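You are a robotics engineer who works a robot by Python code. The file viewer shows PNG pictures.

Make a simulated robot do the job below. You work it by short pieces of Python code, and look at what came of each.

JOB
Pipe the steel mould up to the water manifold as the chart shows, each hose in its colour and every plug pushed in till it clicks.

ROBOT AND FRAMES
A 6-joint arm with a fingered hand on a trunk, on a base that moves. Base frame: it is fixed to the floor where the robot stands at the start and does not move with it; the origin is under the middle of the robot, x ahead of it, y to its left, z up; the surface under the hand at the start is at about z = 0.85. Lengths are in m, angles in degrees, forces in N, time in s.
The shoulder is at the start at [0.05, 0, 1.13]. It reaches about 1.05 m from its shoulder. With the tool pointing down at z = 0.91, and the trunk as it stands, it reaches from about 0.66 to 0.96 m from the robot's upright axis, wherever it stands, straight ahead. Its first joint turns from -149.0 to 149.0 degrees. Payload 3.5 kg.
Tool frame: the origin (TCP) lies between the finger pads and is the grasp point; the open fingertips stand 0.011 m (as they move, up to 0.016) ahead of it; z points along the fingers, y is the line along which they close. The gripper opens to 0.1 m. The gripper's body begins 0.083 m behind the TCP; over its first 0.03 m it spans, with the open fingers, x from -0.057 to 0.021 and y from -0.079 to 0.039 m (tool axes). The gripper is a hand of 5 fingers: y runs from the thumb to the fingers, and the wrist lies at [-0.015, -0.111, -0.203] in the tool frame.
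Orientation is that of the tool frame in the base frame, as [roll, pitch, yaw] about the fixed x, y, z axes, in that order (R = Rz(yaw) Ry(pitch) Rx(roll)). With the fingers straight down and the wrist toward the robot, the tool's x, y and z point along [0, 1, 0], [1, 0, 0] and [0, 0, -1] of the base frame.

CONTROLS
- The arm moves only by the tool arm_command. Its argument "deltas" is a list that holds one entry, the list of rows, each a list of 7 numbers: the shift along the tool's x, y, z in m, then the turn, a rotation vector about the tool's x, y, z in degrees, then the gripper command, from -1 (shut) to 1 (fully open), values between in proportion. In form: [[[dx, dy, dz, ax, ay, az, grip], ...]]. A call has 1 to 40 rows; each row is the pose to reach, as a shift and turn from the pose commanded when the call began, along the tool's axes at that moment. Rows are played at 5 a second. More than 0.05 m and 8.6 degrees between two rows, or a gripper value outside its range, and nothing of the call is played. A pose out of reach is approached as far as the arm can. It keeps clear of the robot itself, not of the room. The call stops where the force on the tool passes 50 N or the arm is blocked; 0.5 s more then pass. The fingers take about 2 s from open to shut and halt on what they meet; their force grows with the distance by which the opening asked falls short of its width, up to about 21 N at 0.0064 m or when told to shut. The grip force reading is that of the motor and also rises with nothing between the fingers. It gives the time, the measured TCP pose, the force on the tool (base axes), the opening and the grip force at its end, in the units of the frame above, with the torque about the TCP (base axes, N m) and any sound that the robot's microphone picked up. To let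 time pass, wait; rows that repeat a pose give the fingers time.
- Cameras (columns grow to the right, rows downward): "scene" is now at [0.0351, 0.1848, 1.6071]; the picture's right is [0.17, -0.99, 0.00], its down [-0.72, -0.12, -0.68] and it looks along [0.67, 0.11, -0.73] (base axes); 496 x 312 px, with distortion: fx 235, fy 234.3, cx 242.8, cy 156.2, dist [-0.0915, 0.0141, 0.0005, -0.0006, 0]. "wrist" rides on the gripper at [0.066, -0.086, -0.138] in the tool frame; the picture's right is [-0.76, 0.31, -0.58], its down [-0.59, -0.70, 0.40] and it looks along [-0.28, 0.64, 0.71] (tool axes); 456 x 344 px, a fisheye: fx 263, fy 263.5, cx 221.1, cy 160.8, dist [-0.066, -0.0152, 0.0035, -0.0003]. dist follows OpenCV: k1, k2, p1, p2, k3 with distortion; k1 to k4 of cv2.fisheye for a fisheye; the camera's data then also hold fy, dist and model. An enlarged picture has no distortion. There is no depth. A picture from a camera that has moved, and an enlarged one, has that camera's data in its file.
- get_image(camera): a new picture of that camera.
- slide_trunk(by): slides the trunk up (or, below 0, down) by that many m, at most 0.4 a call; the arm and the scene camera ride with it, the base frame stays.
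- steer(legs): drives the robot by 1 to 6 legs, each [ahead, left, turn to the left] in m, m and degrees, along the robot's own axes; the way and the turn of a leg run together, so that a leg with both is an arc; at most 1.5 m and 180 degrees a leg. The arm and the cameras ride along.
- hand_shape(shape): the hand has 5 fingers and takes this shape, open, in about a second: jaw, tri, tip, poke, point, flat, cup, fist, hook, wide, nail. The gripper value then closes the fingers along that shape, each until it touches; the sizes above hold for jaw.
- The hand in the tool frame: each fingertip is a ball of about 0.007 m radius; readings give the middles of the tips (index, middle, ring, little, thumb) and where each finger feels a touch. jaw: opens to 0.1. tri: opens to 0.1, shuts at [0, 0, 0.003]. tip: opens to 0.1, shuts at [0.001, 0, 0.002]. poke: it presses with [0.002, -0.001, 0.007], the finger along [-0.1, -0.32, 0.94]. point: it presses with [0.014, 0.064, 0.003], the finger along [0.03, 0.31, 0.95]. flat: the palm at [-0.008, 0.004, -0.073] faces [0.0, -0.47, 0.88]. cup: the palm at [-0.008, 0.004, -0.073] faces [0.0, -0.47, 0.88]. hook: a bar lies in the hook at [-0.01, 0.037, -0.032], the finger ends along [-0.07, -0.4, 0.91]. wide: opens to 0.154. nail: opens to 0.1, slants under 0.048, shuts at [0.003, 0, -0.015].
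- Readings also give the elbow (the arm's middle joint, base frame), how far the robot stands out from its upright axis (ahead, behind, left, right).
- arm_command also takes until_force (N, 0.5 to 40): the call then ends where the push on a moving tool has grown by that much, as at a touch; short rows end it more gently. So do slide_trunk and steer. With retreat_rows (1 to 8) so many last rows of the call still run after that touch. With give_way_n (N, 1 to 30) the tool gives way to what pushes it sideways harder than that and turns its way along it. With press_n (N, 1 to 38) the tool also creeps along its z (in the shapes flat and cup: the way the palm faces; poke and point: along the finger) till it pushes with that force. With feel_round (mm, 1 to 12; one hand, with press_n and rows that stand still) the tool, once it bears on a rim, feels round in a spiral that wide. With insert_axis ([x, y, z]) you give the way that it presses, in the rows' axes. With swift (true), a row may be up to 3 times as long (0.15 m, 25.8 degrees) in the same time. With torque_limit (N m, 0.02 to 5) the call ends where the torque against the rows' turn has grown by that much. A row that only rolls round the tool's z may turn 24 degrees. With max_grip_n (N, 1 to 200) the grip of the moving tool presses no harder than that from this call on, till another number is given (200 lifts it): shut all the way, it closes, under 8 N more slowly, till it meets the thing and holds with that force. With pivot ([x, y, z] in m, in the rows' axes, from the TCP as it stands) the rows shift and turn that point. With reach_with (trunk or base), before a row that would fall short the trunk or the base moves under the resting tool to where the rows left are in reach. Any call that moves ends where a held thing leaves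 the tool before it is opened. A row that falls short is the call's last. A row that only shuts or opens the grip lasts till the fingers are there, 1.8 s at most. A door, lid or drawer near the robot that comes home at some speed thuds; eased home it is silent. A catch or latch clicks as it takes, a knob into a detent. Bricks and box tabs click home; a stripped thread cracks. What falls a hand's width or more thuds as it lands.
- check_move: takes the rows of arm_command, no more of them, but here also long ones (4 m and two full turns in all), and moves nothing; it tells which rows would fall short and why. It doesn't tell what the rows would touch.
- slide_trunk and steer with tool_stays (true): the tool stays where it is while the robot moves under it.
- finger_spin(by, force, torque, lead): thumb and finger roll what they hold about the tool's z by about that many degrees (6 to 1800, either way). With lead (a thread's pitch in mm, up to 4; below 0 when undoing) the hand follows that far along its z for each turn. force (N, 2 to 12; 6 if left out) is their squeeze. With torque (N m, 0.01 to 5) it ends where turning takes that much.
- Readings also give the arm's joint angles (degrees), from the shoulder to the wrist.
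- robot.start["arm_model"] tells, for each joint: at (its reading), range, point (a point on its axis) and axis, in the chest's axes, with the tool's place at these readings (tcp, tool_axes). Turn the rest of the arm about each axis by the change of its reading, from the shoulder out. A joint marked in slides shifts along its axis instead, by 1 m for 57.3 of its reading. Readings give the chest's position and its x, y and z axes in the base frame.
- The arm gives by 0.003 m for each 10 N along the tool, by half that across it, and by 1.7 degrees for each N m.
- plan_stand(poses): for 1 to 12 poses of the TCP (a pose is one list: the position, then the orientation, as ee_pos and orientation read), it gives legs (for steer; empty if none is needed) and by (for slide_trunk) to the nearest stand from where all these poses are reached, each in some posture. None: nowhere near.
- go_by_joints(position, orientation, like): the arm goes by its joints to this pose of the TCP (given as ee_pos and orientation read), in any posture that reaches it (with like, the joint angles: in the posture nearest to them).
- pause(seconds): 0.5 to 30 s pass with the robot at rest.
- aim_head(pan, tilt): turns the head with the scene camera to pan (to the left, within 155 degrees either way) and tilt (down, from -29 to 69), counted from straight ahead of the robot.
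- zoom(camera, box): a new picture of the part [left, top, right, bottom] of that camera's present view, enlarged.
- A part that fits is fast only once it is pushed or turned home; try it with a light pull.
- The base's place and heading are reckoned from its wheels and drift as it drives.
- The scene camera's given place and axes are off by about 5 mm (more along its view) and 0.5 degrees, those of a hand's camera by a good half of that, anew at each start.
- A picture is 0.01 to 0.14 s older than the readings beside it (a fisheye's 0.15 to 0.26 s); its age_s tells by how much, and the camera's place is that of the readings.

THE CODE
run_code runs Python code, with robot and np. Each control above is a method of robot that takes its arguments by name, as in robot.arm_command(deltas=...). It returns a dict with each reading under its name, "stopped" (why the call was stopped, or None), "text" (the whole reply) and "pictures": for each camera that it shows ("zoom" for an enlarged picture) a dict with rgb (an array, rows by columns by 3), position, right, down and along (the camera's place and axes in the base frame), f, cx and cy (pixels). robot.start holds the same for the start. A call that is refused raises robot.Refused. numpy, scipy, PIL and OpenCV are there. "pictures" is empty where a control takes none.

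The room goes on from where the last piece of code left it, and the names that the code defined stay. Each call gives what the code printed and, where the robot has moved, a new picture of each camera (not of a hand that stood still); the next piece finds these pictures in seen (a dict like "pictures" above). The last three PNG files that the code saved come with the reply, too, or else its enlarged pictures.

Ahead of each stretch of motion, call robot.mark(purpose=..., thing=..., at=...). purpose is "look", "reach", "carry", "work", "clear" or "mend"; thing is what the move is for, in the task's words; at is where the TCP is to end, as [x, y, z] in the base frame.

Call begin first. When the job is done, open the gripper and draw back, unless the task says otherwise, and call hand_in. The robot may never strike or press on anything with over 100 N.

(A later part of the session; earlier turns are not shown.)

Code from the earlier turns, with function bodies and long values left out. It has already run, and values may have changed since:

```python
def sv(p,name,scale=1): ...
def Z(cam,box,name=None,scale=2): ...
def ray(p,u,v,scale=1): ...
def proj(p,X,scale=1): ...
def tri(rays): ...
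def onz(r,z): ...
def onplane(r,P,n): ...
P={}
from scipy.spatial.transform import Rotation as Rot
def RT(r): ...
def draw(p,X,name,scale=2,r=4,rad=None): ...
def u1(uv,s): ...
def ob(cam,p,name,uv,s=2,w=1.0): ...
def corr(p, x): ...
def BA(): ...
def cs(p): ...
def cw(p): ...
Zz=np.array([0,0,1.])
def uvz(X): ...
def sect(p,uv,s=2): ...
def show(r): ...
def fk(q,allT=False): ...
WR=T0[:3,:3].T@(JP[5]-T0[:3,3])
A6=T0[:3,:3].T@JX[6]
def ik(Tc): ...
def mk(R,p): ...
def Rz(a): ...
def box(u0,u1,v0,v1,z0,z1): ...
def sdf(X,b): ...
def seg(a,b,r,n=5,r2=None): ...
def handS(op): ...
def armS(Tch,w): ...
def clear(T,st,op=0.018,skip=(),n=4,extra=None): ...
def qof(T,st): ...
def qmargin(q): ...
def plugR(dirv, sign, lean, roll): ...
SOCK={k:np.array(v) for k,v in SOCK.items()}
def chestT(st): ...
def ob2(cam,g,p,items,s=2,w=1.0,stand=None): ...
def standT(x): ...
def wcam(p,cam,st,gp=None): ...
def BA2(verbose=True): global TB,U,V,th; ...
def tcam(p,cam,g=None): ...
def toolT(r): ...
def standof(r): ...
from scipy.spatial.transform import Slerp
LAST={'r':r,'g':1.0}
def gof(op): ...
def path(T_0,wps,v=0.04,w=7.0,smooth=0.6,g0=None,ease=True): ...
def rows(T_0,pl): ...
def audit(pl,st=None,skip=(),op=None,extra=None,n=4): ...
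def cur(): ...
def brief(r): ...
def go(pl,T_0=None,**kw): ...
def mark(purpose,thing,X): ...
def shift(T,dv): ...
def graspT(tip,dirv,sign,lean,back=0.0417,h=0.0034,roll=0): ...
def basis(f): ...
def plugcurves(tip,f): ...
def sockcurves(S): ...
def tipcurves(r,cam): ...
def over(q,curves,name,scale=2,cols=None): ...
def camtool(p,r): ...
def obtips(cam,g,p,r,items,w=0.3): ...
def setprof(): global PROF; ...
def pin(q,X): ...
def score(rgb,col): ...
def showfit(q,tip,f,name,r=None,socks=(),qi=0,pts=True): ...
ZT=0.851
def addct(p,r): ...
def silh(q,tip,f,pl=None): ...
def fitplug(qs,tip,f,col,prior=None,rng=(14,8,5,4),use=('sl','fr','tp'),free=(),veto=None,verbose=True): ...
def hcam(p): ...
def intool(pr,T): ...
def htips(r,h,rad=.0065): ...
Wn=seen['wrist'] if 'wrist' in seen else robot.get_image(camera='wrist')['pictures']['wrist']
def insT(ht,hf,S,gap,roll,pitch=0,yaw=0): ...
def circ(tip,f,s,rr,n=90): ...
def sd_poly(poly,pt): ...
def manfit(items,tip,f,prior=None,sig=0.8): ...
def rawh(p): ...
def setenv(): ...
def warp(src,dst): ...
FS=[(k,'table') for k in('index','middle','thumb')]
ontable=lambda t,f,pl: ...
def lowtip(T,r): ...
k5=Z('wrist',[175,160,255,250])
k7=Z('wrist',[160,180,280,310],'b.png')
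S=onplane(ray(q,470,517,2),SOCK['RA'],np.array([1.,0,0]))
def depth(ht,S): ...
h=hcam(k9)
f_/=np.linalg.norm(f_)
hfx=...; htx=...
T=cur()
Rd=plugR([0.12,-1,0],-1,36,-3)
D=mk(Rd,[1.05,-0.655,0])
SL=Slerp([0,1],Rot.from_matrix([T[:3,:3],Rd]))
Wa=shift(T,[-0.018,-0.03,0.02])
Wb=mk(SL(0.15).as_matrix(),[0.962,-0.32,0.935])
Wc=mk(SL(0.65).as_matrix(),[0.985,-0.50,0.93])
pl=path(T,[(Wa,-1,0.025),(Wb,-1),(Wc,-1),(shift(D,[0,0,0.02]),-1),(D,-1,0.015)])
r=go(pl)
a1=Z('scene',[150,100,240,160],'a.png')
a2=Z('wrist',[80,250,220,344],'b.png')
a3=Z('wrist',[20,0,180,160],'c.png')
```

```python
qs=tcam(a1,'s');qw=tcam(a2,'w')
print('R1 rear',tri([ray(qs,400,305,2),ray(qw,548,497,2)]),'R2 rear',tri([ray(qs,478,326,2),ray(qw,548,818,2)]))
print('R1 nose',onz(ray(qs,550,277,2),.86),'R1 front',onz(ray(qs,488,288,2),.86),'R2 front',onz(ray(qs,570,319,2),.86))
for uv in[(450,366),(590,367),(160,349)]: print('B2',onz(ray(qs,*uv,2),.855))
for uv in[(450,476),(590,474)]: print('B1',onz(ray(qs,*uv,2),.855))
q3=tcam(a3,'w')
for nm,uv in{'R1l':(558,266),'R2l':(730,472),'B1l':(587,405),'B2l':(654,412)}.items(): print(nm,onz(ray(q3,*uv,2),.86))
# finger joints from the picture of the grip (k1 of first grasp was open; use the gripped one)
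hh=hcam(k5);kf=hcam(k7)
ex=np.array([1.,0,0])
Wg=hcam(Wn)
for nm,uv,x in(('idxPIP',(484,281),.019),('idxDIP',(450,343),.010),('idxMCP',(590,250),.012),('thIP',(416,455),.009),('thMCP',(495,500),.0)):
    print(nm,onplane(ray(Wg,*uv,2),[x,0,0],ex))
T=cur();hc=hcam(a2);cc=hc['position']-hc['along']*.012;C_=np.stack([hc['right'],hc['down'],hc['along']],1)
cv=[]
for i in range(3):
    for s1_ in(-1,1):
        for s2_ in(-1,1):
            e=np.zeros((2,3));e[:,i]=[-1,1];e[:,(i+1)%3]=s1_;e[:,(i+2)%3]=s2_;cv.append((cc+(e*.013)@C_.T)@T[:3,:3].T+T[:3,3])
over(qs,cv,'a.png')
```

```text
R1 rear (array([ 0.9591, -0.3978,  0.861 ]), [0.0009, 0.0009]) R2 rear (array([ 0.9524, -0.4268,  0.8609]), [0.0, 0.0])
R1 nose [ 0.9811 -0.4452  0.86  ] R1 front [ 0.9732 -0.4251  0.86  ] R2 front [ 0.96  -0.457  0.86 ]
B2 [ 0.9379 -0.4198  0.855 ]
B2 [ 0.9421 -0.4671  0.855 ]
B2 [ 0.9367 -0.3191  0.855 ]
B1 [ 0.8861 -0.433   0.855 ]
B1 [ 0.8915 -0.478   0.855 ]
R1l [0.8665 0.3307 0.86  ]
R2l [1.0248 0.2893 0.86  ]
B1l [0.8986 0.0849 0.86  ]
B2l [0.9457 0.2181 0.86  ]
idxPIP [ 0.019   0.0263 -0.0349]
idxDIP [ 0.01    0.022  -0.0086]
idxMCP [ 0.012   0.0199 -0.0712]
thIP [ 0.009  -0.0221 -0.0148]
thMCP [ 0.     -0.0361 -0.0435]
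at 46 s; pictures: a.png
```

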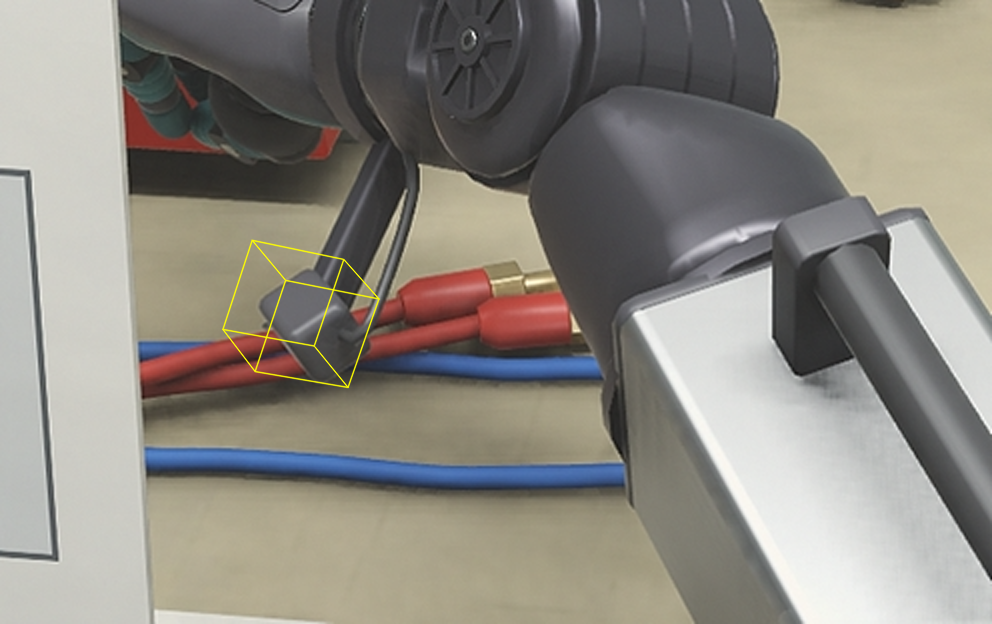

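```python
def handS(op):
    y=op/2+0.007;S={};e=y-0.016
    yp=0.027+0.5*e
    S['index']=seg([.009,y,.003],[.011,yp,-.035],.007,5,.0095)+seg([.011,yp,-.035],[.01,.023,-.075],.0095,4,.014)
    S['middle']=seg([-.009,y,.003],[-.009,yp+.003,-.035],.007,5,.0095)+seg([-.009,yp+.003,-.035],[-.01,.024,-.078],.0095,4,.014)
    S['ring']=seg([-.024,-.016,-.04],[-.028,.015,-.036],.0075,4,.0095)+seg([-.028,.015,-.036],[-.029,.023,-.078],.0095,4,.013)
    S['little']=seg([-.034,-.016,-.047],[-.043,.012,-.048],.0075,4,.009)+seg([-.043,.012,-.048],[-.046,.02,-.08],.009,4,.012)
    yt=0.036+0.55*e
    S['thumb']=seg([0,-y,.002],[0,-yt,-.044],.009,5,.013)+seg([0,-yt,-.044],[0,-.05,-.1],.015,4,.021)
    S['palm']=[[x,yy,z,.02] for x in(-.037,-.018,.001) for yy,z in((.012,-.095),(-.01,-.115),(-.035,-.125),(-.055,-.11))]
    S['fore']=seg(WR+A6*0.1,WR+A6*0.04,.036,3,.044)
    cam=np.array([.066,-.086,-.138]);al=np.array([-.28,.64,.71])
    S['cam']=[list(cam-al*.012)+[.019]]+seg(cam-al*.02,WR+A6*.085,.011,5)
    S['wrist']=[list(WR)+[.06]]
    return {k:np.array(v) for k,v in S.items()}
def dirv(a): return np.array([np.cos(np.radians(a)),np.sin(np.radians(a)),0])
def ev(nm,T,st,op=.018,skip=FS): 
    q=qof(T,st);print('   ',nm,q.round(0)[[0,1,3,4,5,6]],'m',round(qmargin(q),1),clear(T,st,op=op,n=2,skip=skip))
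B1t=uvz(P['blueRtip']);B2t=uvz(P['B2tip']);Kt=uvz(P['Ktip'])
for st in[(0.33,-0.56,-4.3,1.214),(0.30,-0.62,-4.3,1.214),(0.36,-0.62,-4.3,1.214)]:
    print(st)
    ev('R1rev',graspT([1.04,-.76,.86],dirv(-76),1,5,.041,.002,roll=3),st,.034)
    ev('R2rev',graspT([.975,-.76,.86],dirv(-78),1,5,.041,.002,roll=3),st,.034)
    ev('B1rev',graspT([B1t[0],B1t[1],.86],dirv(-88),1,5,.041,.002,roll=3),st,.034)
    ev('B1 -x',graspT([B1t[0],B1t[1],.86],dirv(-88),-1,10,.041,.002),st,.034)
    ev('B2 -x',graspT([B2t[0],B2t[1],.86],dirv(-87),-1,10,.041,.002),st,.034)
    ev('K -x',graspT([Kt[0],Kt[1],.86],dirv(-91),-1,3,.041,.002),st,.034)
    for rl in(75,82):
        for b_ in(.046,.026): ev(f'RB {rl} {b_}',mk(plugR([1,0,0],1,5,rl),SOCK['RB']-[b_,0,0]),st,skip=())
    for k in('FA','FB'):
        for sg,ln,rl in((1,5,29),(-1,10,25)):
            for b_ in(.05,.026): ev(f'{k} {sg} {b_}',mk(plugR([1,0,0],sg,ln,rl),SOCK[k]-[b_,0,0]),st,skip=())
```

```text
(0.33, -0.56, -4.3, 1.214)
    R1rev [   3.   79.   16.  -17. -109.  159.] m 5.9 [(0.0346, 'ring', 'table'), (0.0459, 'little', 'table')]
    R2rev [   4.   78.   13.  -16. -108.  160.] m 6.6 [(0.0346, 'ring', 'table'), (0.0459, 'little', 'table')]
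    B1rev [   4.   77.    9.  -10. -110.  171.] m 0.8 [(0.0346, 'ring', 'table'), (0.0459, 'little', 'table')]
    B1 -x [ 10.  70.  -2.   4. -32. -23.] m -10.3 [(0.0423, 'ring', 'table'), (0.0562, 'little', 'table')]
    B2 -x [ -8.  72.  -0. -15. -35.   7.] m -0.5 [(0.0423, 'ring', 'table'), (0.0562, 'little', 'table')]
    K -x [ -8.  78.  13.  -8. -41.   8.] m 31.0 [(0.0228, 'middle', 'wall'), (0.0254, 'index', 'wall')]
    RB 75 0.046 [-18.  75.   7.  40. -66.  94.] m 33.7 [(-0.0004, 'boom', 'chart'), (0.0152, 'middle', 'table')]
    RB 75 0.026 [-17.  75.   8.  39. -66.  94.] m 37.0 [(0.0036, 'boom', 'chart'), (0.0097, 'index', 'man')]
    RB 82 0.046 [-16.  72.   7.  48. -66.  88.] m 34.4 [(0.0104, 'middle', 'table'), (0.0125, 'boom', 'chart')]
    RB 82 0.026 [-15.  73.   8.  48. -66.  88.] m 35.0 [(0.0097, 'index', 'man'), (0.0104, 'middle', 'table')]
    FA 1 0.05 [-37.  88.  10.  -9. -89. 126.] m 25.7 [(0.0335, 'index', 'man'), (0.0404, 'boom', 'chart')]
    FA 1 0.026 [-36.  88.  12.  -9. -89. 124.] m 25.8 [(0.0095, 'index', 'man'), (0.0178, 'thumb', 'man')]
    FA -1 0.05 [-35.  88.  11.   7. -75. -65.] m 39.8 [(0.0083, 'little', 'man'), (0.0201, 'ring', 'man')]
    FA -1 0.026 [-34.  88.  12.   7. -75. -66.] m 36.3 [(-0.0054, 'little', 'man'), (-0.0039, 'ring', 'man')]
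    FB 1 0.05 [-28.  88.   7.  -9. -88. 117.] m 27.2 [(0.0336, 'index', 'man'), (0.0406, 'boom', 'chart')]
    FB 1 0.026 [-27.  88.   9.  -9. -88. 116.] m 27.3 [(0.0097, 'index', 'man'), (0.0178, 'thumb', 'man')]
    FB -1 0.05 [-26.  88.   8.   9. -76. -74.] m 38.7 [(0.0083, 'little', 'man'), (0.0202, 'ring', 'man')]
    FB -1 0.026 [-26.  88.   9.   9. -76. -75.] m 38.6 [(-0.0057, 'little', 'man'), (-0.0038, 'ring', 'man')]
(0.3, -0.62, -4.3, 1.214)
    R1rev [  -1.   79.   17.  -14. -111.  164.] m 4.4 [(0.0346, 'ring', 'table'), (0.0459, 'little', 'table')]
    R2rev [  -1.   78.   14.  -13. -110.  165.] m 4.9 [(0.0346, 'ring', 'table'), (0.0459, 'little', 'table')]
    B1rev [  -2.   77.   10.   -7. -111.  177.] m -4.9 [(0.0346, 'ring', 'table'), (0.0459, 'little', 'table')]
    B1 -x [  2.  71.  -1.  -5. -33.  -8.] m -5.3 [(0.0423, 'ring', 'table'), (0.0562, 'little', 'table')]
    B2 -x [-15.  73.   2. -20. -39.  16.] m 9.7 [(0.0423, 'ring', 'table'), (0.0562, 'little', 'table')]
    K -x [-12.  78.  15. -12. -43.  14.] m 20.9 [(0.0228, 'middle', 'wall'), (0.0254, 'index', 'wall')]
    RB 75 0.046 [-22.  76.   9.  39. -64.  98.] m 37.6 [(0.0116, 'boom', 'chart'), (0.0152, 'middle', 'table')]
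    RB 75 0.026 [-22.  76.  10.  39. -64.  98.] m 38.0 [(0.0097, 'index', 'man'), (0.0126, 'cam', 'plate')]
    RB 82 0.046 [-21.  74.   9.  47. -63.  93.] m 35.6 [(0.0104, 'middle', 'table'), (0.0136, 'index', 'table')]
    RB 82 0.026 [-20.  74.  10.  47. -64.  93.] m 36.1 [(0.0097, 'index', 'man'), (0.0104, 'middle', 'table')]
    FA 1 0.05 [-40.  88.  14.  -9. -90. 128.] m 25.1 [(0.0335, 'index', 'man'), (0.0402, 'boom', 'chart')]
    FA 1 0.026 [-39.  88.  15.  -9. -90. 127.] m 20.5 [(0.0095, 'index', 'man'), (0.0178, 'thumb', 'man')]
    FA -1 0.05 [-38.  89.  14.   6. -75. -62.] m 25.7 [(0.0083, 'little', 'man'), (0.0201, 'ring', 'man')]
    FA -1 0.026 [-37.  89.  15.   6. -75. -63.] m 20.0 [(-0.0054, 'little', 'man'), (-0.0039, 'ring', 'man')]
    FB 1 0.05 [-32.  88.  10.  -9. -89. 121.] m 26.5 [(0.0336, 'index', 'man'), (0.0402, 'boom', 'chart')]
    FB 1 0.026 [-31.  88.  12.  -9. -88. 120.] m 26.6 [(0.0097, 'index', 'man'), (0.0178, 'thumb', 'man')]
    FB -1 0.05 [-30.  88.  11.   8. -76. -70.] m 39.2 [(0.0083, 'little', 'man'), (0.0202, 'ring', 'man')]
    FB -1 0.026 [-29.  88.  12.   8. -76. -71.] m 35.3 [(-0.0057, 'little', 'man'), (-0.0038, 'ring', 'man')]
(0.36, -0.62, -4.3, 1.214)
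    R1rev [  -1.   78.   14.  -14. -110.  164.] m 5.3 [(0.0346, 'ring', 'table'), (0.0459, 'little', 'table')]
    R2rev [  -1.   77.   11.  -13. -109.  165.] m 6.0 [(0.0346, 'ring', 'table'), (0.0459, 'little', 'table')]
    B1rev [  -2.   76.    7.   -7. -110.  177.] m -4.8 [(0.0346, 'ring', 'table'), (0.0459, 'little', 'table')]
    B1 -x [  3.  68.  -4.  -5. -30.  -9.] m -21.3 [(0.0423, 'ring', 'table'), (0.0562, 'little', 'table')]
    B2 -x [-16.  71.  -1. -23. -37.  20.] m -6.3 [(0.0423, 'ring', 'table'), (0.0562, 'little', 'table')]
    K -x [-13.  77.  11. -13. -42.  16.] m 37.6 [(0.0228, 'middle', 'wall'), (0.0254, 'index', 'wall')]
    RB 75 0.046 [-24.  74.   6.  39. -61.  99.] m 30.5 [(0.0152, 'middle', 'table'), (0.0162, 'boom', 'chart')]
    RB 75 0.026 [-24.  75.   7.  39. -62.  99.] m 35.7 [(0.0097, 'index', 'man'), (0.0126, 'cam', 'plate')]
    RB 82 0.046 [-22.  72.   6.  48. -61.  92.] m 30.7 [(0.0104, 'middle', 'table'), (0.0136, 'index', 'table')]
    RB 82 0.026 [-22.  73.   7.  48. -62.  92.] m 34.6 [(0.0097, 'index', 'man'), (0.0104, 'middle', 'table')]
    FA 1 0.05 [-43.  88.  11.  -9. -90. 131.] m 24.8 [(0.0335, 'index', 'man'), (0.0406, 'boom', 'chart')]
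    FA 1 0.026 [-41.  88.  12.  -9. -90. 130.] m 24.9 [(0.0095, 'index', 'man'), (0.0178, 'thumb', 'man')]
    FA -1 0.05 [-41.  88.  11.   5. -75. -59.] m 39.8 [(0.0083, 'little', 'man'), (0.0201, 'ring', 'man')]
    FA -1 0.026 [-40.  88.  12.   6. -75. -61.] m 34.2 [(-0.0054, 'little', 'man'), (-0.0039, 'ring', 'man')]
    FB 1 0.05 [-35.  88.   7.  -9. -89. 123.] m 26.2 [(0.0336, 'index', 'man'), (0.0405, 'boom', 'chart')]
    FB 1 0.026 [-33.  88.   9.  -9. -89. 122.] m 26.3 [(0.0097, 'index', 'man'), (0.0178, 'thumb', 'man')]
    FB -1 0.05 [-33.  88.   8.   7. -75. -68.] m 38.3 [(0.0083, 'little', 'man'), (0.0202, 'ring', 'man')]
    FB -1 0.026 [-32.  88.   9.   7. -76. -69.] m 39.5 [(-0.0057, 'little', 'man'), (-0.0038, 'ring', 'man')]
at 46 s; pictures: none, as the robot has not moved
```

```python
R2f=np.array([0.96-0.9524,-0.457+0.4268,0]);R2f/=np.linalg.norm(R2f);R2t=np.array([0.9524,-0.4268,0.860])+R2f*0.0568;print(R2t,R2f)
G=graspT(R2t,R2f,-1,0,back=0.040,h=0.003);st=standof(r)
ev('G',G,st,.028)
H=shift(G,R2f*0.052+G[:3,1]*0.008+[0,0,0.028])
LAST['g']=-1.0
pl=path(cur(),[(H,gof(0.027),0.03)]);audit(pl,n=5)
cm=robot.check_move(deltas=[rows(cur(),pl)])['text'];print(cm)
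mark('mend','red hose plugs, laid apart to grip level',G[:3,3])
r=go(pl)
k1=Z('wrist',[60,40,260,260]);addct(k1,r);q=tcam(k1,'w')
t1,f1=fitplug([q],R2t,R2f,'red',prior=ontable,rng=(12,6,4));print(t1,f1)
showfit(q,t1,f1,'a.png',r)
```

```text
[ 0.9663 -0.4819  0.86  ] [ 0.244  -0.9698  0.    ]
    G [-40. 102.   9. -14. -67.  23.] m 36.5 [(0.0389, 'wrist', 'chart'), (0.039, 'ring', 'table')]
11 rows; clear [(0.0295, 10, ('thumb', 'table')), (0.0305, 10, ('index', 'table')), (0.0305, 10, ('middle', 'table')), (0.0329, 1, ('middle', 'man')), (0.0359, 0, ('ring', 'man'))]
 qmin [-38. 100.   0.   7. -11. -69. -47.] qmax [-35. 104.   0.   9.  32. -35.  17.] maxstep [ 1.  1.  0.  0.  8.  5. 11.]
every row is in reach
fingertips at the last pose, as now bent (base frame): [[1.012, -0.399, 0.891], [1.016, -0.415, 0.888], [1.0, -0.435, 0.933], [1.004, -0.445, 0.941], [1.004, -0.41, 0.89]]
tcp [ 0.9776 -0.4895  0.8914] F [-0.3  0.5  0. ] {'stopped': None, 'clock': 49.0, 'torque': [0.01, 0.01, -0.01], 'opening': 0.0269, 'gripper_force': 0.1, "joints allow a turn about the tool's z of": [90.0, -70.0]} q [-35.1, 104.2, 0.0, 9.1, -10.3, -68.7, 17.0] chestz 0.9378
  tips [[0.009, 0.0215, 0.0038], [-0.0096, 0.0209, 0.0035], [-0.0008, -0.0219, 0.003]]
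edges 64 rms 0.63 prior [ 6.6 -6.8] {}
[ 0.9707 -0.4801  0.8584] [ 0.3436 -0.9336 -0.1017]
at 49 s; pictures: scene, wrist, a.png
```

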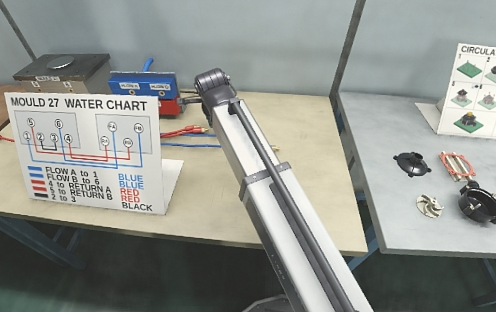

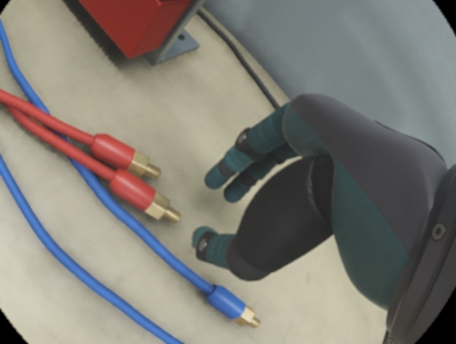

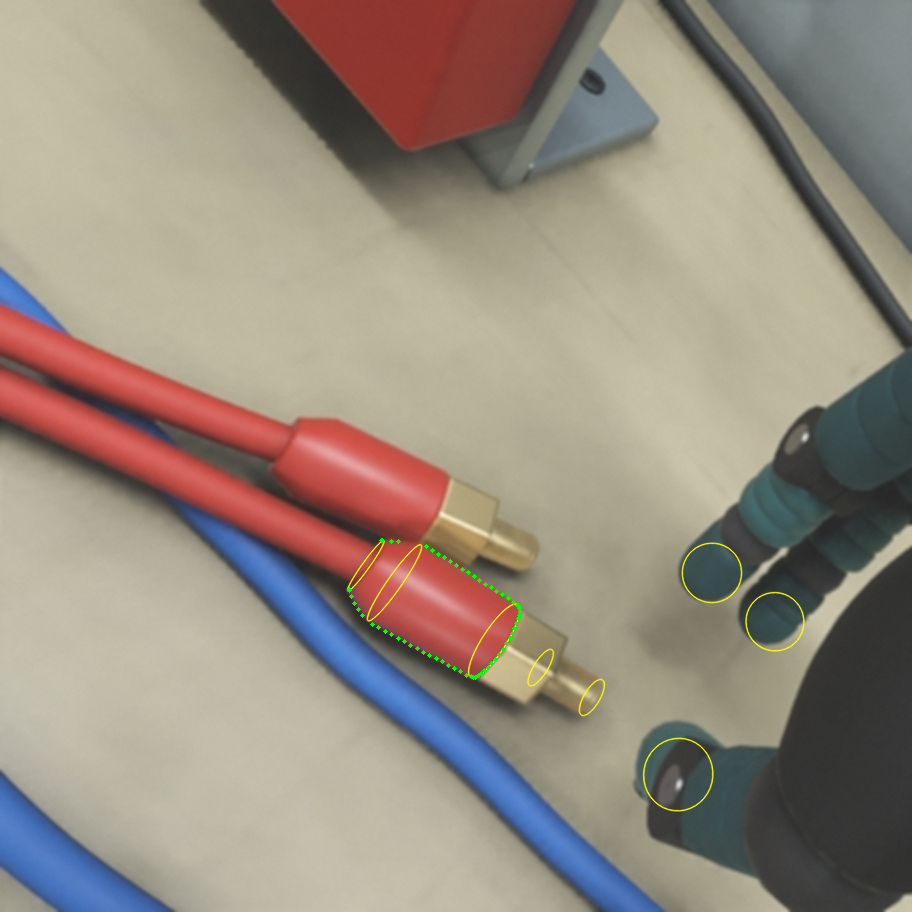

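```python
rest=lambda t,f,pl: np.array([((t-f*.016)[2]-ZT-.0092)/.0005,(f[2]+.04)/.06])
t1,f1=fitplug([q],t1,f1,'red',prior=rest,rng=(6,4));print(t1,f1,t1-f1*.04)
f_=np.array([.45,-.89,-.08]);ta,fa=fitplug([q],[.984,-.449,.858],f_,'red',prior=rest,rng=(8,5,4));print(ta,fa,ta-fa*.04)
over(q,plugcurves(t1,f1)+plugcurves(ta,fa),'a.png')
fh=f1*[1,1,0];fh/=np.linalg.norm(fh);yv=np.cross(Zz,fh)
def sy(X): return np.array([(t1-X)@fh,(X-t1)@yv,X[2]-ZT])
for uv in[(290,590),(370,680),(470,757),(560,845),(630,905)]: print('B2',sy(onz(ray(q,*uv,2),.8553)))
for s_ in(0,.015,.027,.05): print('R1',s_,sy(ta-fa*s_))
```

```text
edges 64 rms 0.58 prior [ 0.1 -1.5] {}
[ 0.9707 -0.4797  0.8581] [ 0.3544 -0.9258 -0.1315] [ 0.9565 -0.4427  0.8634]
edges 59 rms 0.75 prior [-3.8 -1.5] {}
[ 0.9853 -0.4474  0.8562] [ 0.5075 -0.8513 -0.1328] [ 0.965  -0.4133  0.8615]
B2 [ 0.0652 -0.007   0.0043]
B2 [ 0.0439 -0.0162  0.0043]
B2 [ 0.0195 -0.0218  0.0043]
B2 [-0.0052 -0.0304  0.0043]
B2 [-0.0246 -0.0359  0.0043]
R1 0 [0.025  0.0252 0.0052]
R1 0.015 [0.0396 0.0227 0.0072]
R1 0.027 [0.0514 0.0206 0.0088]
R1 0.05 [0.0738 0.0167 0.0118]
at 49 s; pictures: a.png
```

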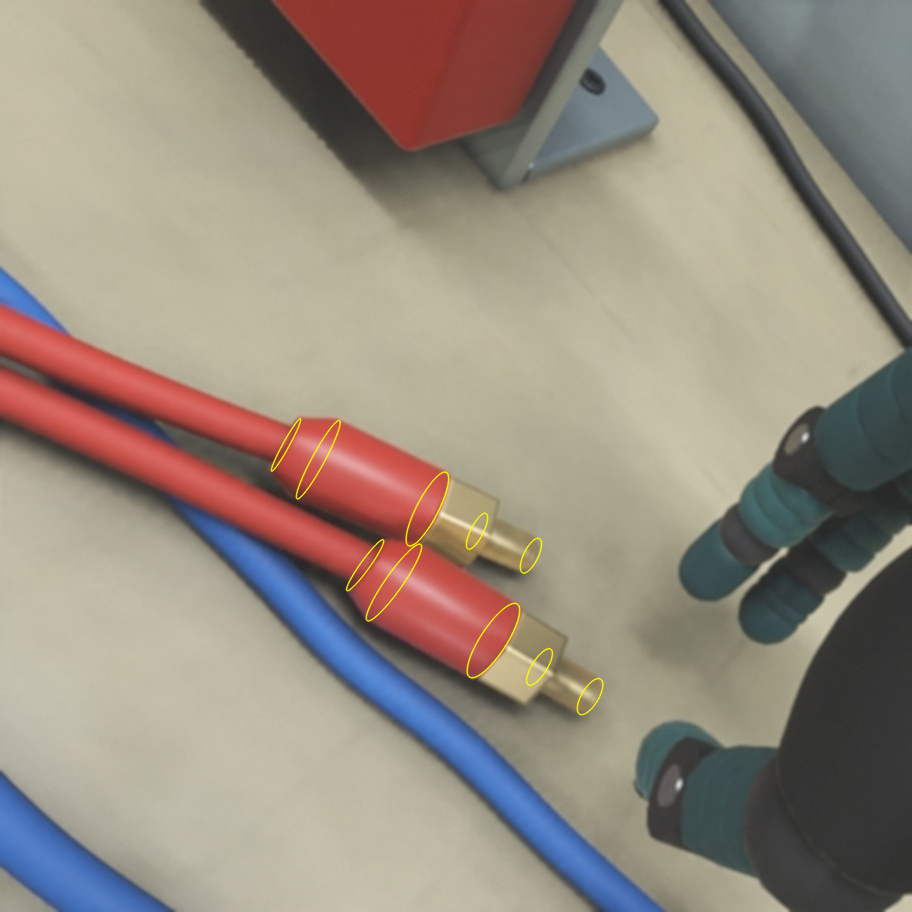

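```python
Rg=plugR(fh,-1,0,0);g=LAST['g']
def Tsy(s_,y_,z_): return mk(Rg,np.r_[(t1-fh*s_+yv*y_)[:2],ZT+z_])
pl=path(cur(),[(Tsy(-0.005,0.0045,0.020),g,0.015),(Tsy(-0.003,0.004,0.0128),g,0.008),(Tsy(0.008,-0.0015,0.0128),g,0.007),(Tsy(0.033,-0.0015,0.0128),g,0.008)],smooth=.3);audit(pl)
r=go(pl)
Z('wrist',[120,110,290,280],'a.png');
```

```text
10 rows; clear [(0.0023, 4, ('thumb', 'table')), (0.0033, 4, ('index', 'table')), (0.0033, 4, ('middle', 'table')), (0.0398, 4, ('ring', 'table'))]
 qmin [-38. 102.   0.   9. -10. -68.  10.] qmax [-35. 104.   0.   9.  -6. -65.  16.] maxstep [1. 1. 0. 0. 2. 1. 3.]
tcp [ 0.9582 -0.4521  0.8632] F [ 0.2 -1.1  0.6] {'stopped': None, 'clock': 51.3, 'torque': [-0.01, 0.0, 0.01], 'opening': 0.0285, 'gripper_force': 0.0, 'touch': [[0.0142, 0.0261, 0.0053], None, None, None, None], "joints allow a turn about the tool's z of": [100.0, -70.0]} q [-37.9, 101.8, 0.0, 8.8, -8.3, -65.6, 13.8] chestz 0.9378
  tips [[0.009, 0.0215, 0.0038], [-0.0096, 0.0209, 0.0035], [0.0005, -0.0223, 0.0024]]
at 51 s; pictures: scene, wrist, a.png
```

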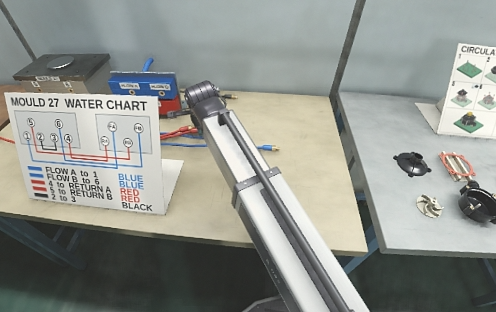

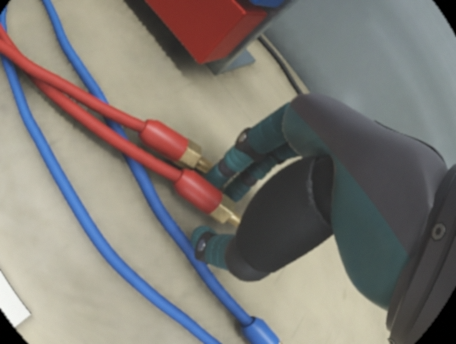

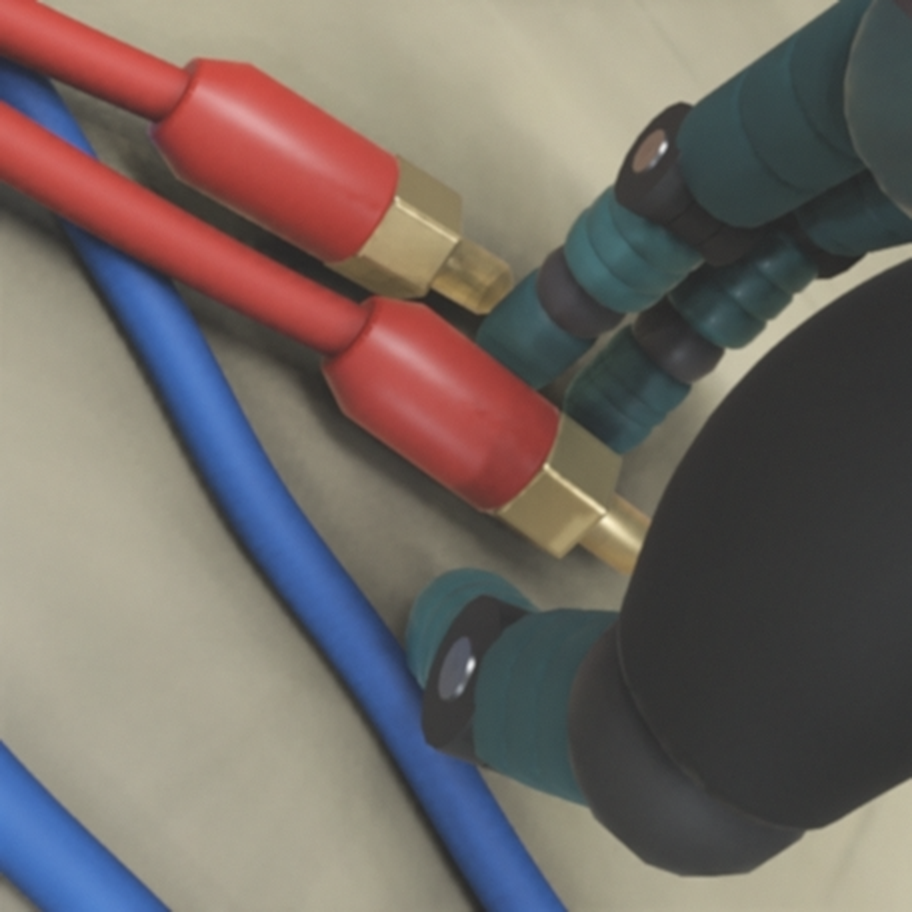

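```python
T=LAST['cmd']
r=go([(shift(T,[0,0,-0.0005]),-1.0)],T_0=T,max_grip_n=18)
k3=Z('wrist',[175,160,255,250],'a.png')
T=cur()
D=graspT([0.975,-0.755,0.86],dirv(-77),-1,0,back=0.033,h=0.0035)
pl=path(T,[(shift(T,[0,-0.02,0.025]),-1,0.025),(shift(D,[0,0.03,0.025]),-1),(shift(D,[0,0,0.002]),-1,0.02)]);audit(pl)
if r['opening']>0.011:
    r=go(pl)
    k4=Z('wrist',[175,160,255,250],'b.png')
```

```text
tcp [ 0.9582 -0.4521  0.863 ] F [-0.3 -0.2 -0.3] {'stopped': None, 'clock': 54.1, 'torque': [-0.02, 0.02, -0.02], 'opening': 0.0151, 'gripper_force': 17.8, 'touch': [[0.0093, 0.0082, 0.0038], [-0.009, 0.0077, 0.0041], None, None, [-0.0006, -0.0101, 0.0023]], "joints allow a turn about the tool's z of": [100.0, -70.0]} q [-37.9, 101.7, 0.0, 8.8, -8.3, -65.5, 13.9] chestz 0.9378
  tips [[0.0089, 0.013, 0.003], [-0.0086, 0.0133, 0.0038], [-0.0002, -0.0148, 0.0025]]
11 rows; clear [(0.004, 10, ('thumb', 'table')), (0.005, 10, ('index', 'table')), (0.005, 10, ('middle', 'table')), (0.0415, 10, ('ring', 'table'))]
 qmin [-38. 102.   0.   4.  -8. -69.  -4.] qmax [-14. 106.   0.   9.   2. -66.  14.] maxstep [4. 1. 0. 1. 1. 1. 2.]
tcp [ 0.9702 -0.7204  0.869 ] F [ 1.4  0.2 -0.1] {'stopped': None, 'clock': 56.8, 'torque': [-0.01, 0.0, -0.01], 'opening': 0.0114, 'gripper_force': 17.5, 'touch': [[0.0079, 0.0079, 0.0033], [-0.0089, 0.0082, 0.0044], None, None, [0.0005, -0.0098, 0.0025]], "joints allow a turn about the tool's z of": [110.0, -50.0]} q [-13.8, 104.1, 0.0, 3.8, 2.7, -67.4, -4.4] chestz 0.9378
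  tips [[0.0082, 0.0124, 0.0035], [-0.0089, 0.012, 0.0027], [-0.0006, -0.0148, 0.0028]]
at 57 s; pictures: scene, wrist, a.png, b.png
```

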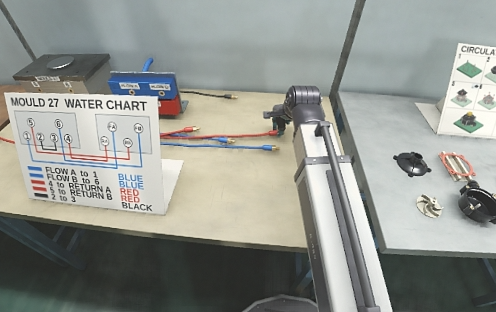

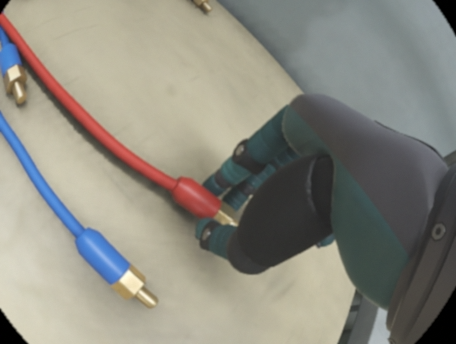

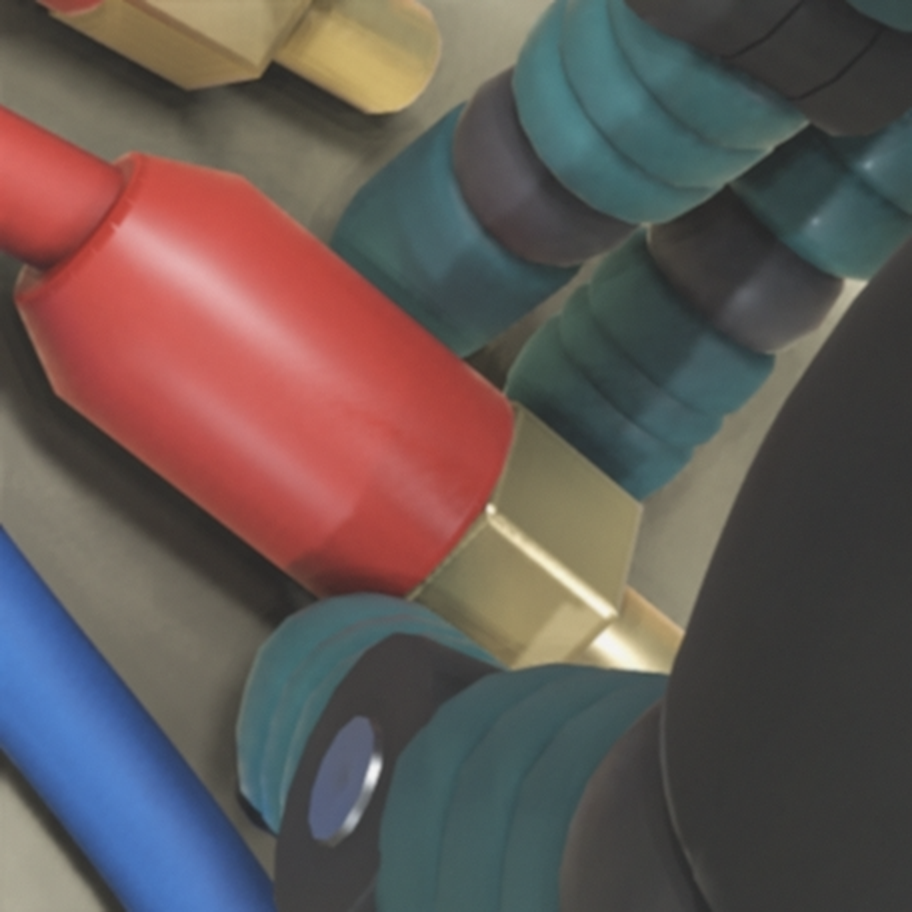

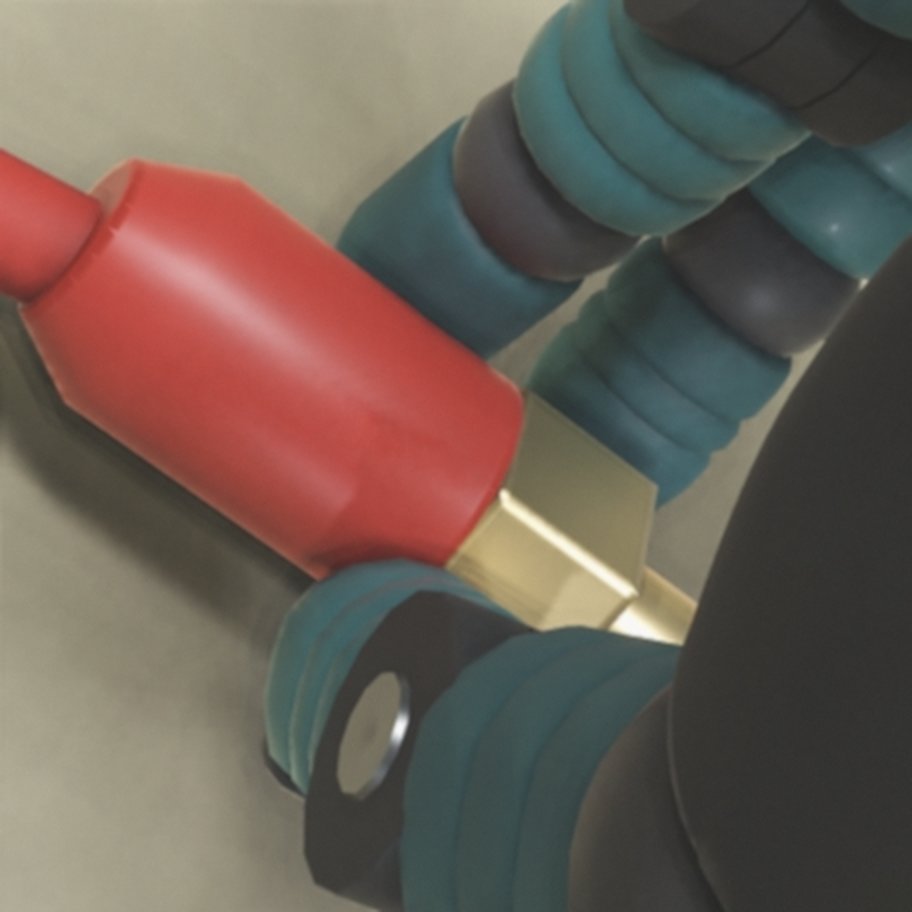

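```python
T=LAST['cmd'];T1=shift(T,[0,0,-0.004])
r=go([(T1,-1),(T1,gof(0.032))],T_0=T)
a1=Z('scene',[155,105,238,157],'a.png');qs=tcam(a1,'s')
```

```text
tcp [ 0.9691 -0.7225  0.8633] F [-0.5 -0.8 -0.4] {'stopped': None, 'clock': 58.6, 'torque': [0.01, 0.01, -0.03], 'opening': 0.0328, 'gripper_force': 0.0, "joints allow a turn about the tool's z of": [110.0, -50.0]} q [-13.8, 103.6, 0.0, 3.8, 2.6, -66.9, -4.4] chestz 0.9378
  tips [[0.0085, 0.0236, 0.0043], [-0.0088, 0.0228, 0.0036], [0.0, -0.024, 0.0034]]
at 59 s; pictures: scene, wrist, a.png
```

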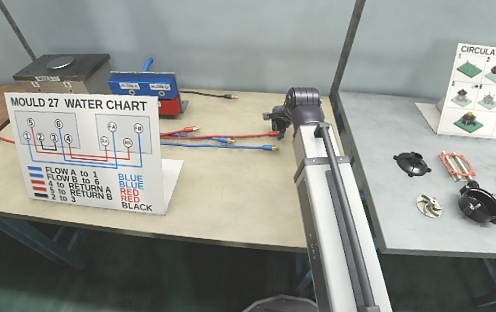

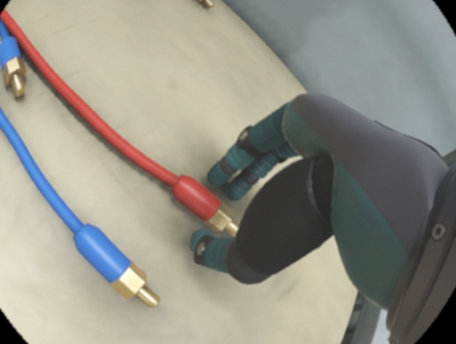

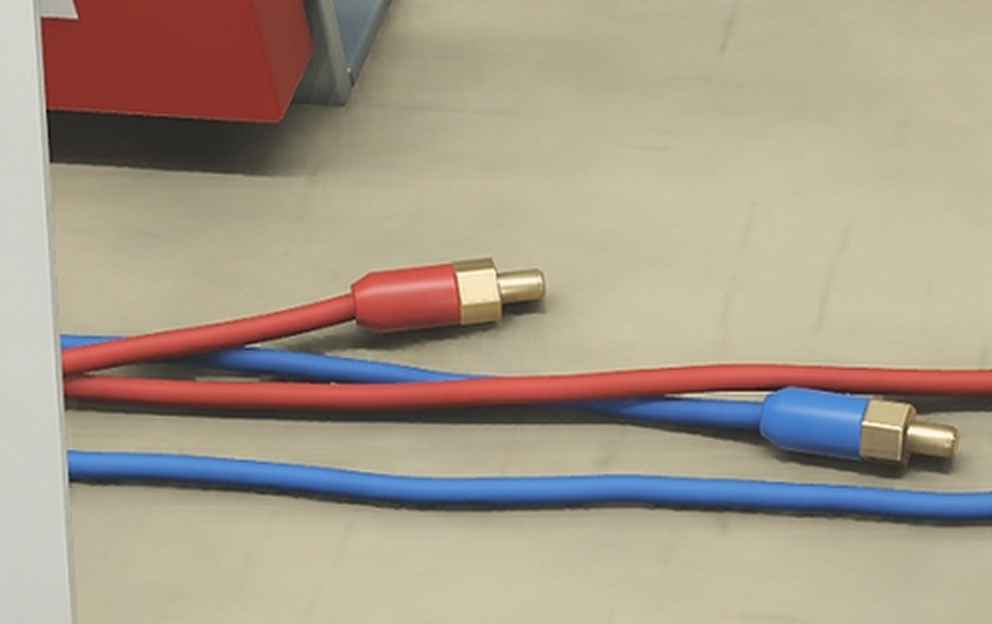

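```python
k=Z('wrist',[150,140,290,280]);q=tcam(k,'w')
R2t,R2f=fitplug([q],[0.975,-0.755,0.86],dirv(-77),'red',prior=ontable,rng=(25,12,6,4));print('R2',R2t,R2f)
ta=onz(ray(qs,546,284,2),.859);ra=onz(ray(qs,354,303,2),.862);print(ta,ra,np.linalg.norm(ta-ra))
print('B2',onz(ray(qs,958,443,2),.86),onz(ray(qs,763,416,2),.86))
G=graspT(ta,ta-ra,-1,0,back=0.038,h=0.004);ev('G',G,standof(r),.03)
T=cur();g=LAST['g']
pl=path(T,[(shift(T,[0,0.005,0.035]),g,0.03),(shift(G,[0,-0.02,0.04]),g),(shift(G,[0,0,0.025]),g,0.025)]);audit(pl)
r=go(pl)
k1=Z('wrist',[130,130,290,290]);addct(k1,r);q=tcam(k1,'w')
t1,f1=fitplug([q],ta,ta-ra,'red',prior=rest,rng=(25,12,6,4));print(t1,f1)
showfit(q,t1,f1,'a.png',r)
```

```text
edges 66 rms 1.07 prior [-1.1 -1. ] {}
R2 [ 0.9715 -0.7455  0.8592] [ 0.1722 -0.985  -0.0144]
[ 0.9711 -0.45    0.859 ] [ 0.9537 -0.3965  0.862 ] 0.05630180001580425
B2 [ 0.914  -0.5812  0.86  ] [ 0.9195 -0.5246  0.86  ]
    G [-41. 101.  10. -12. -66.  20.] m 36.8 [(0.0337, 'wrist', 'chart'), (0.0355, 'boom', 'chart')]
12 rows; clear [(0.0084, 0, ('thumb', 'table')), (0.0093, 0, ('index', 'table')), (0.0093, 0, ('middle', 'table')), (0.0236, 11, ('wrist', 'chart'))]
 qmin [-41. 103.   0.   4. -12. -70.  -4.] qmax [-14. 107.   0.  10.   2. -67.  20.] maxstep [4. 2. 0. 1. 2. 2. 3.]
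tcp [ 0.9584 -0.4126  0.8863] F [-0.1  0.5  0. ] {'stopped': None, 'clock': 61.4, 'torque': [0.01, 0.0, 0.0], 'opening': 0.0328, 'gripper_force': 0.2, "joints allow a turn about the tool's z of": [90.0, -70.0]} q [-41.2, 103.3, 0.0, 10.4, -12.1, -68.1, 20.1] chestz 0.9378
  tips [[0.0085, 0.0236, 0.0043], [-0.0088, 0.0228, 0.0036], [0.0, -0.024, 0.0034]]
edges 53 rms 0.52 prior [-1.5 -0.6] {}
[ 0.9735 -0.4479  0.8582] [ 0.3654 -0.9275 -0.0789]
at 61 s; pictures: scene, wrist, a.png
```

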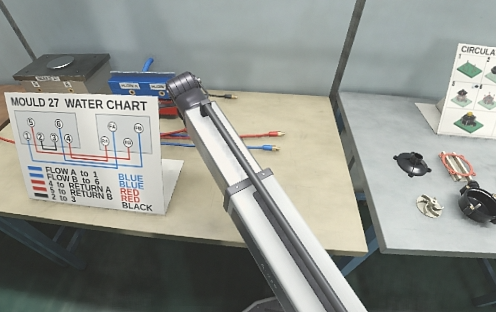

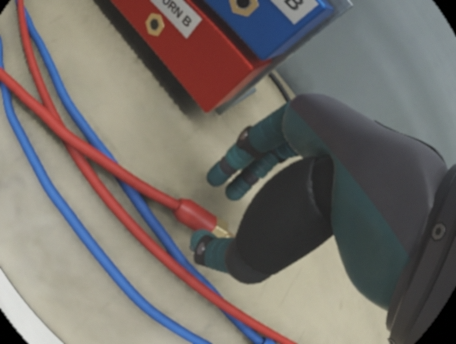

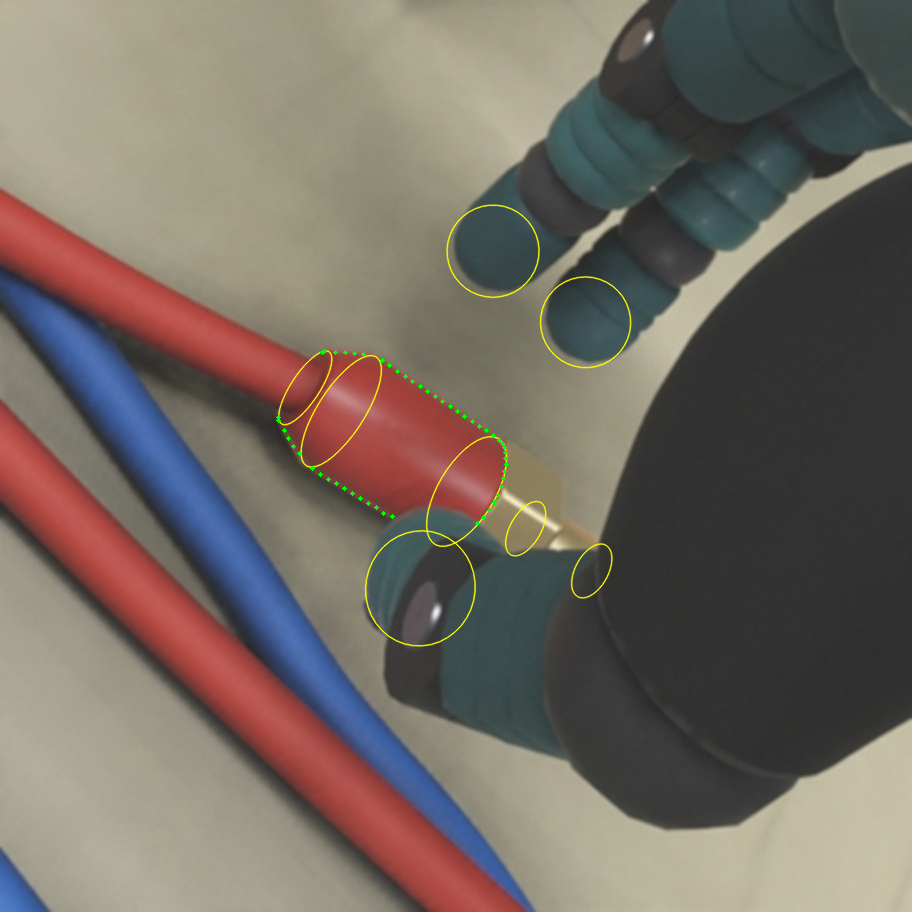

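```python
for uv in[(230,570),(320,700),(450,830)]: print('B2',onz(ray(q,*uv,2),.8553))
G=graspT(t1,f1,-1,0,back=0.038,h=0);G[2,3]=ZT+0.0125;Go=shift(G,G[:3,1]*0.004);print('thumb',Go[:3,:3]@r['fingertips'][4]+Go[:3,3])
pl=path(cur(),[(shift(Go,[0,0,0.008]),g,0.012),(Go,g,0.008)])+[(shift(G,G[:3,1]*0.002),gof(0.024)),(shift(G,G[:3,1]*0.001),-1.0)]
r=go(pl,max_grip_n=18)
T=cur()
D=graspT([1.045,-0.755,0.86],dirv(-72),-1,0,back=0.038,h=0.0)
D[2,3]=ZT+0.013
pl=path(T,[(shift(T,[0.004,-0.02,0.025]),-1,0.025),(shift(D,[-0.008,0.03,0.025]),-1),(D,-1,0.02)]);audit(pl)
if r['opening']>0.011:
    r=go(pl+[(D,gof(0.032))])
    k=Z('wrist',[150,140,290,280]);q=tcam(k,'w')
    R1t,R1f=fitplug([q],[1.04,-0.752,0.86],dirv(-75),'red',prior=ontable,rng=(25,12,6,4));print('R1',R1t,R1f);showfit(q,R1t,R1f,'a.png',r)
```

```text
B2 [ 0.9313 -0.4069  0.8553]
B2 [ 0.9291 -0.4275  0.8553]
B2 [ 0.9311 -0.4528  0.8553]
thumb [ 0.941  -0.4199  0.8601]
tcp [ 0.9626 -0.4121  0.8635] F [-0.1  0.   0. ] {'stopped': None, 'clock': 63.3, 'torque': [-0.03, 0.06, 0.03], 'opening': 0.0172, 'gripper_force': 0.0, 'touch': [None, [-0.0091, 0.0088, 0.0029], None, None, [0.0004, -0.0093, 0.0026]], "joints allow a turn about the tool's z of": [90.0, -70.0]} q [-40.5, 101.3, 0.0, 10.3, -9.7, -65.4, 15.8] chestz 0.9378
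  tips [[0.0081, 0.0148, 0.0048], [-0.009, 0.0147, 0.0039], [0.0, -0.0164, 0.0033]]
12 rows; clear [(0.0025, 11, ('thumb', 'table')), (0.0035, 11, ('index', 'table')), (0.0035, 11, ('middle', 'table')), (0.0396, 0, ('wrist', 'chart'))]
 qmin [-40. 102.   0.   7. -10. -68. -11.] qmax [-12. 105.   0.  10.   7. -66.  16.] maxstep [4. 1. 0. 1. 2. 1. 3.]
tcp [ 1.0338 -0.7173  0.8653] F [-0.2  0.8 -0.2] {'stopped': None, 'clock': 67.6, 'torque': [0.01, -0.02, 0.0], 'opening': 0.0338, 'gripper_force': 0.0, "joints allow a turn about the tool's z of": [110.0, -50.0]} q [-12.1, 102.3, 0.0, 7.6, 7.1, -66.3, -11.4] chestz 0.9378
  tips [[0.0094, 0.0227, 0.0035], [-0.0088, 0.0237, 0.0038], [-0.0005, -0.0235, 0.0022]]
edges 66 rms 1.16 prior [ 1.8 -2.3] {}
R1 [ 1.0413 -0.755   0.8593] [ 0.3233 -0.9456 -0.0352]
at 68 s; pictures: scene, wrist, a.png
```

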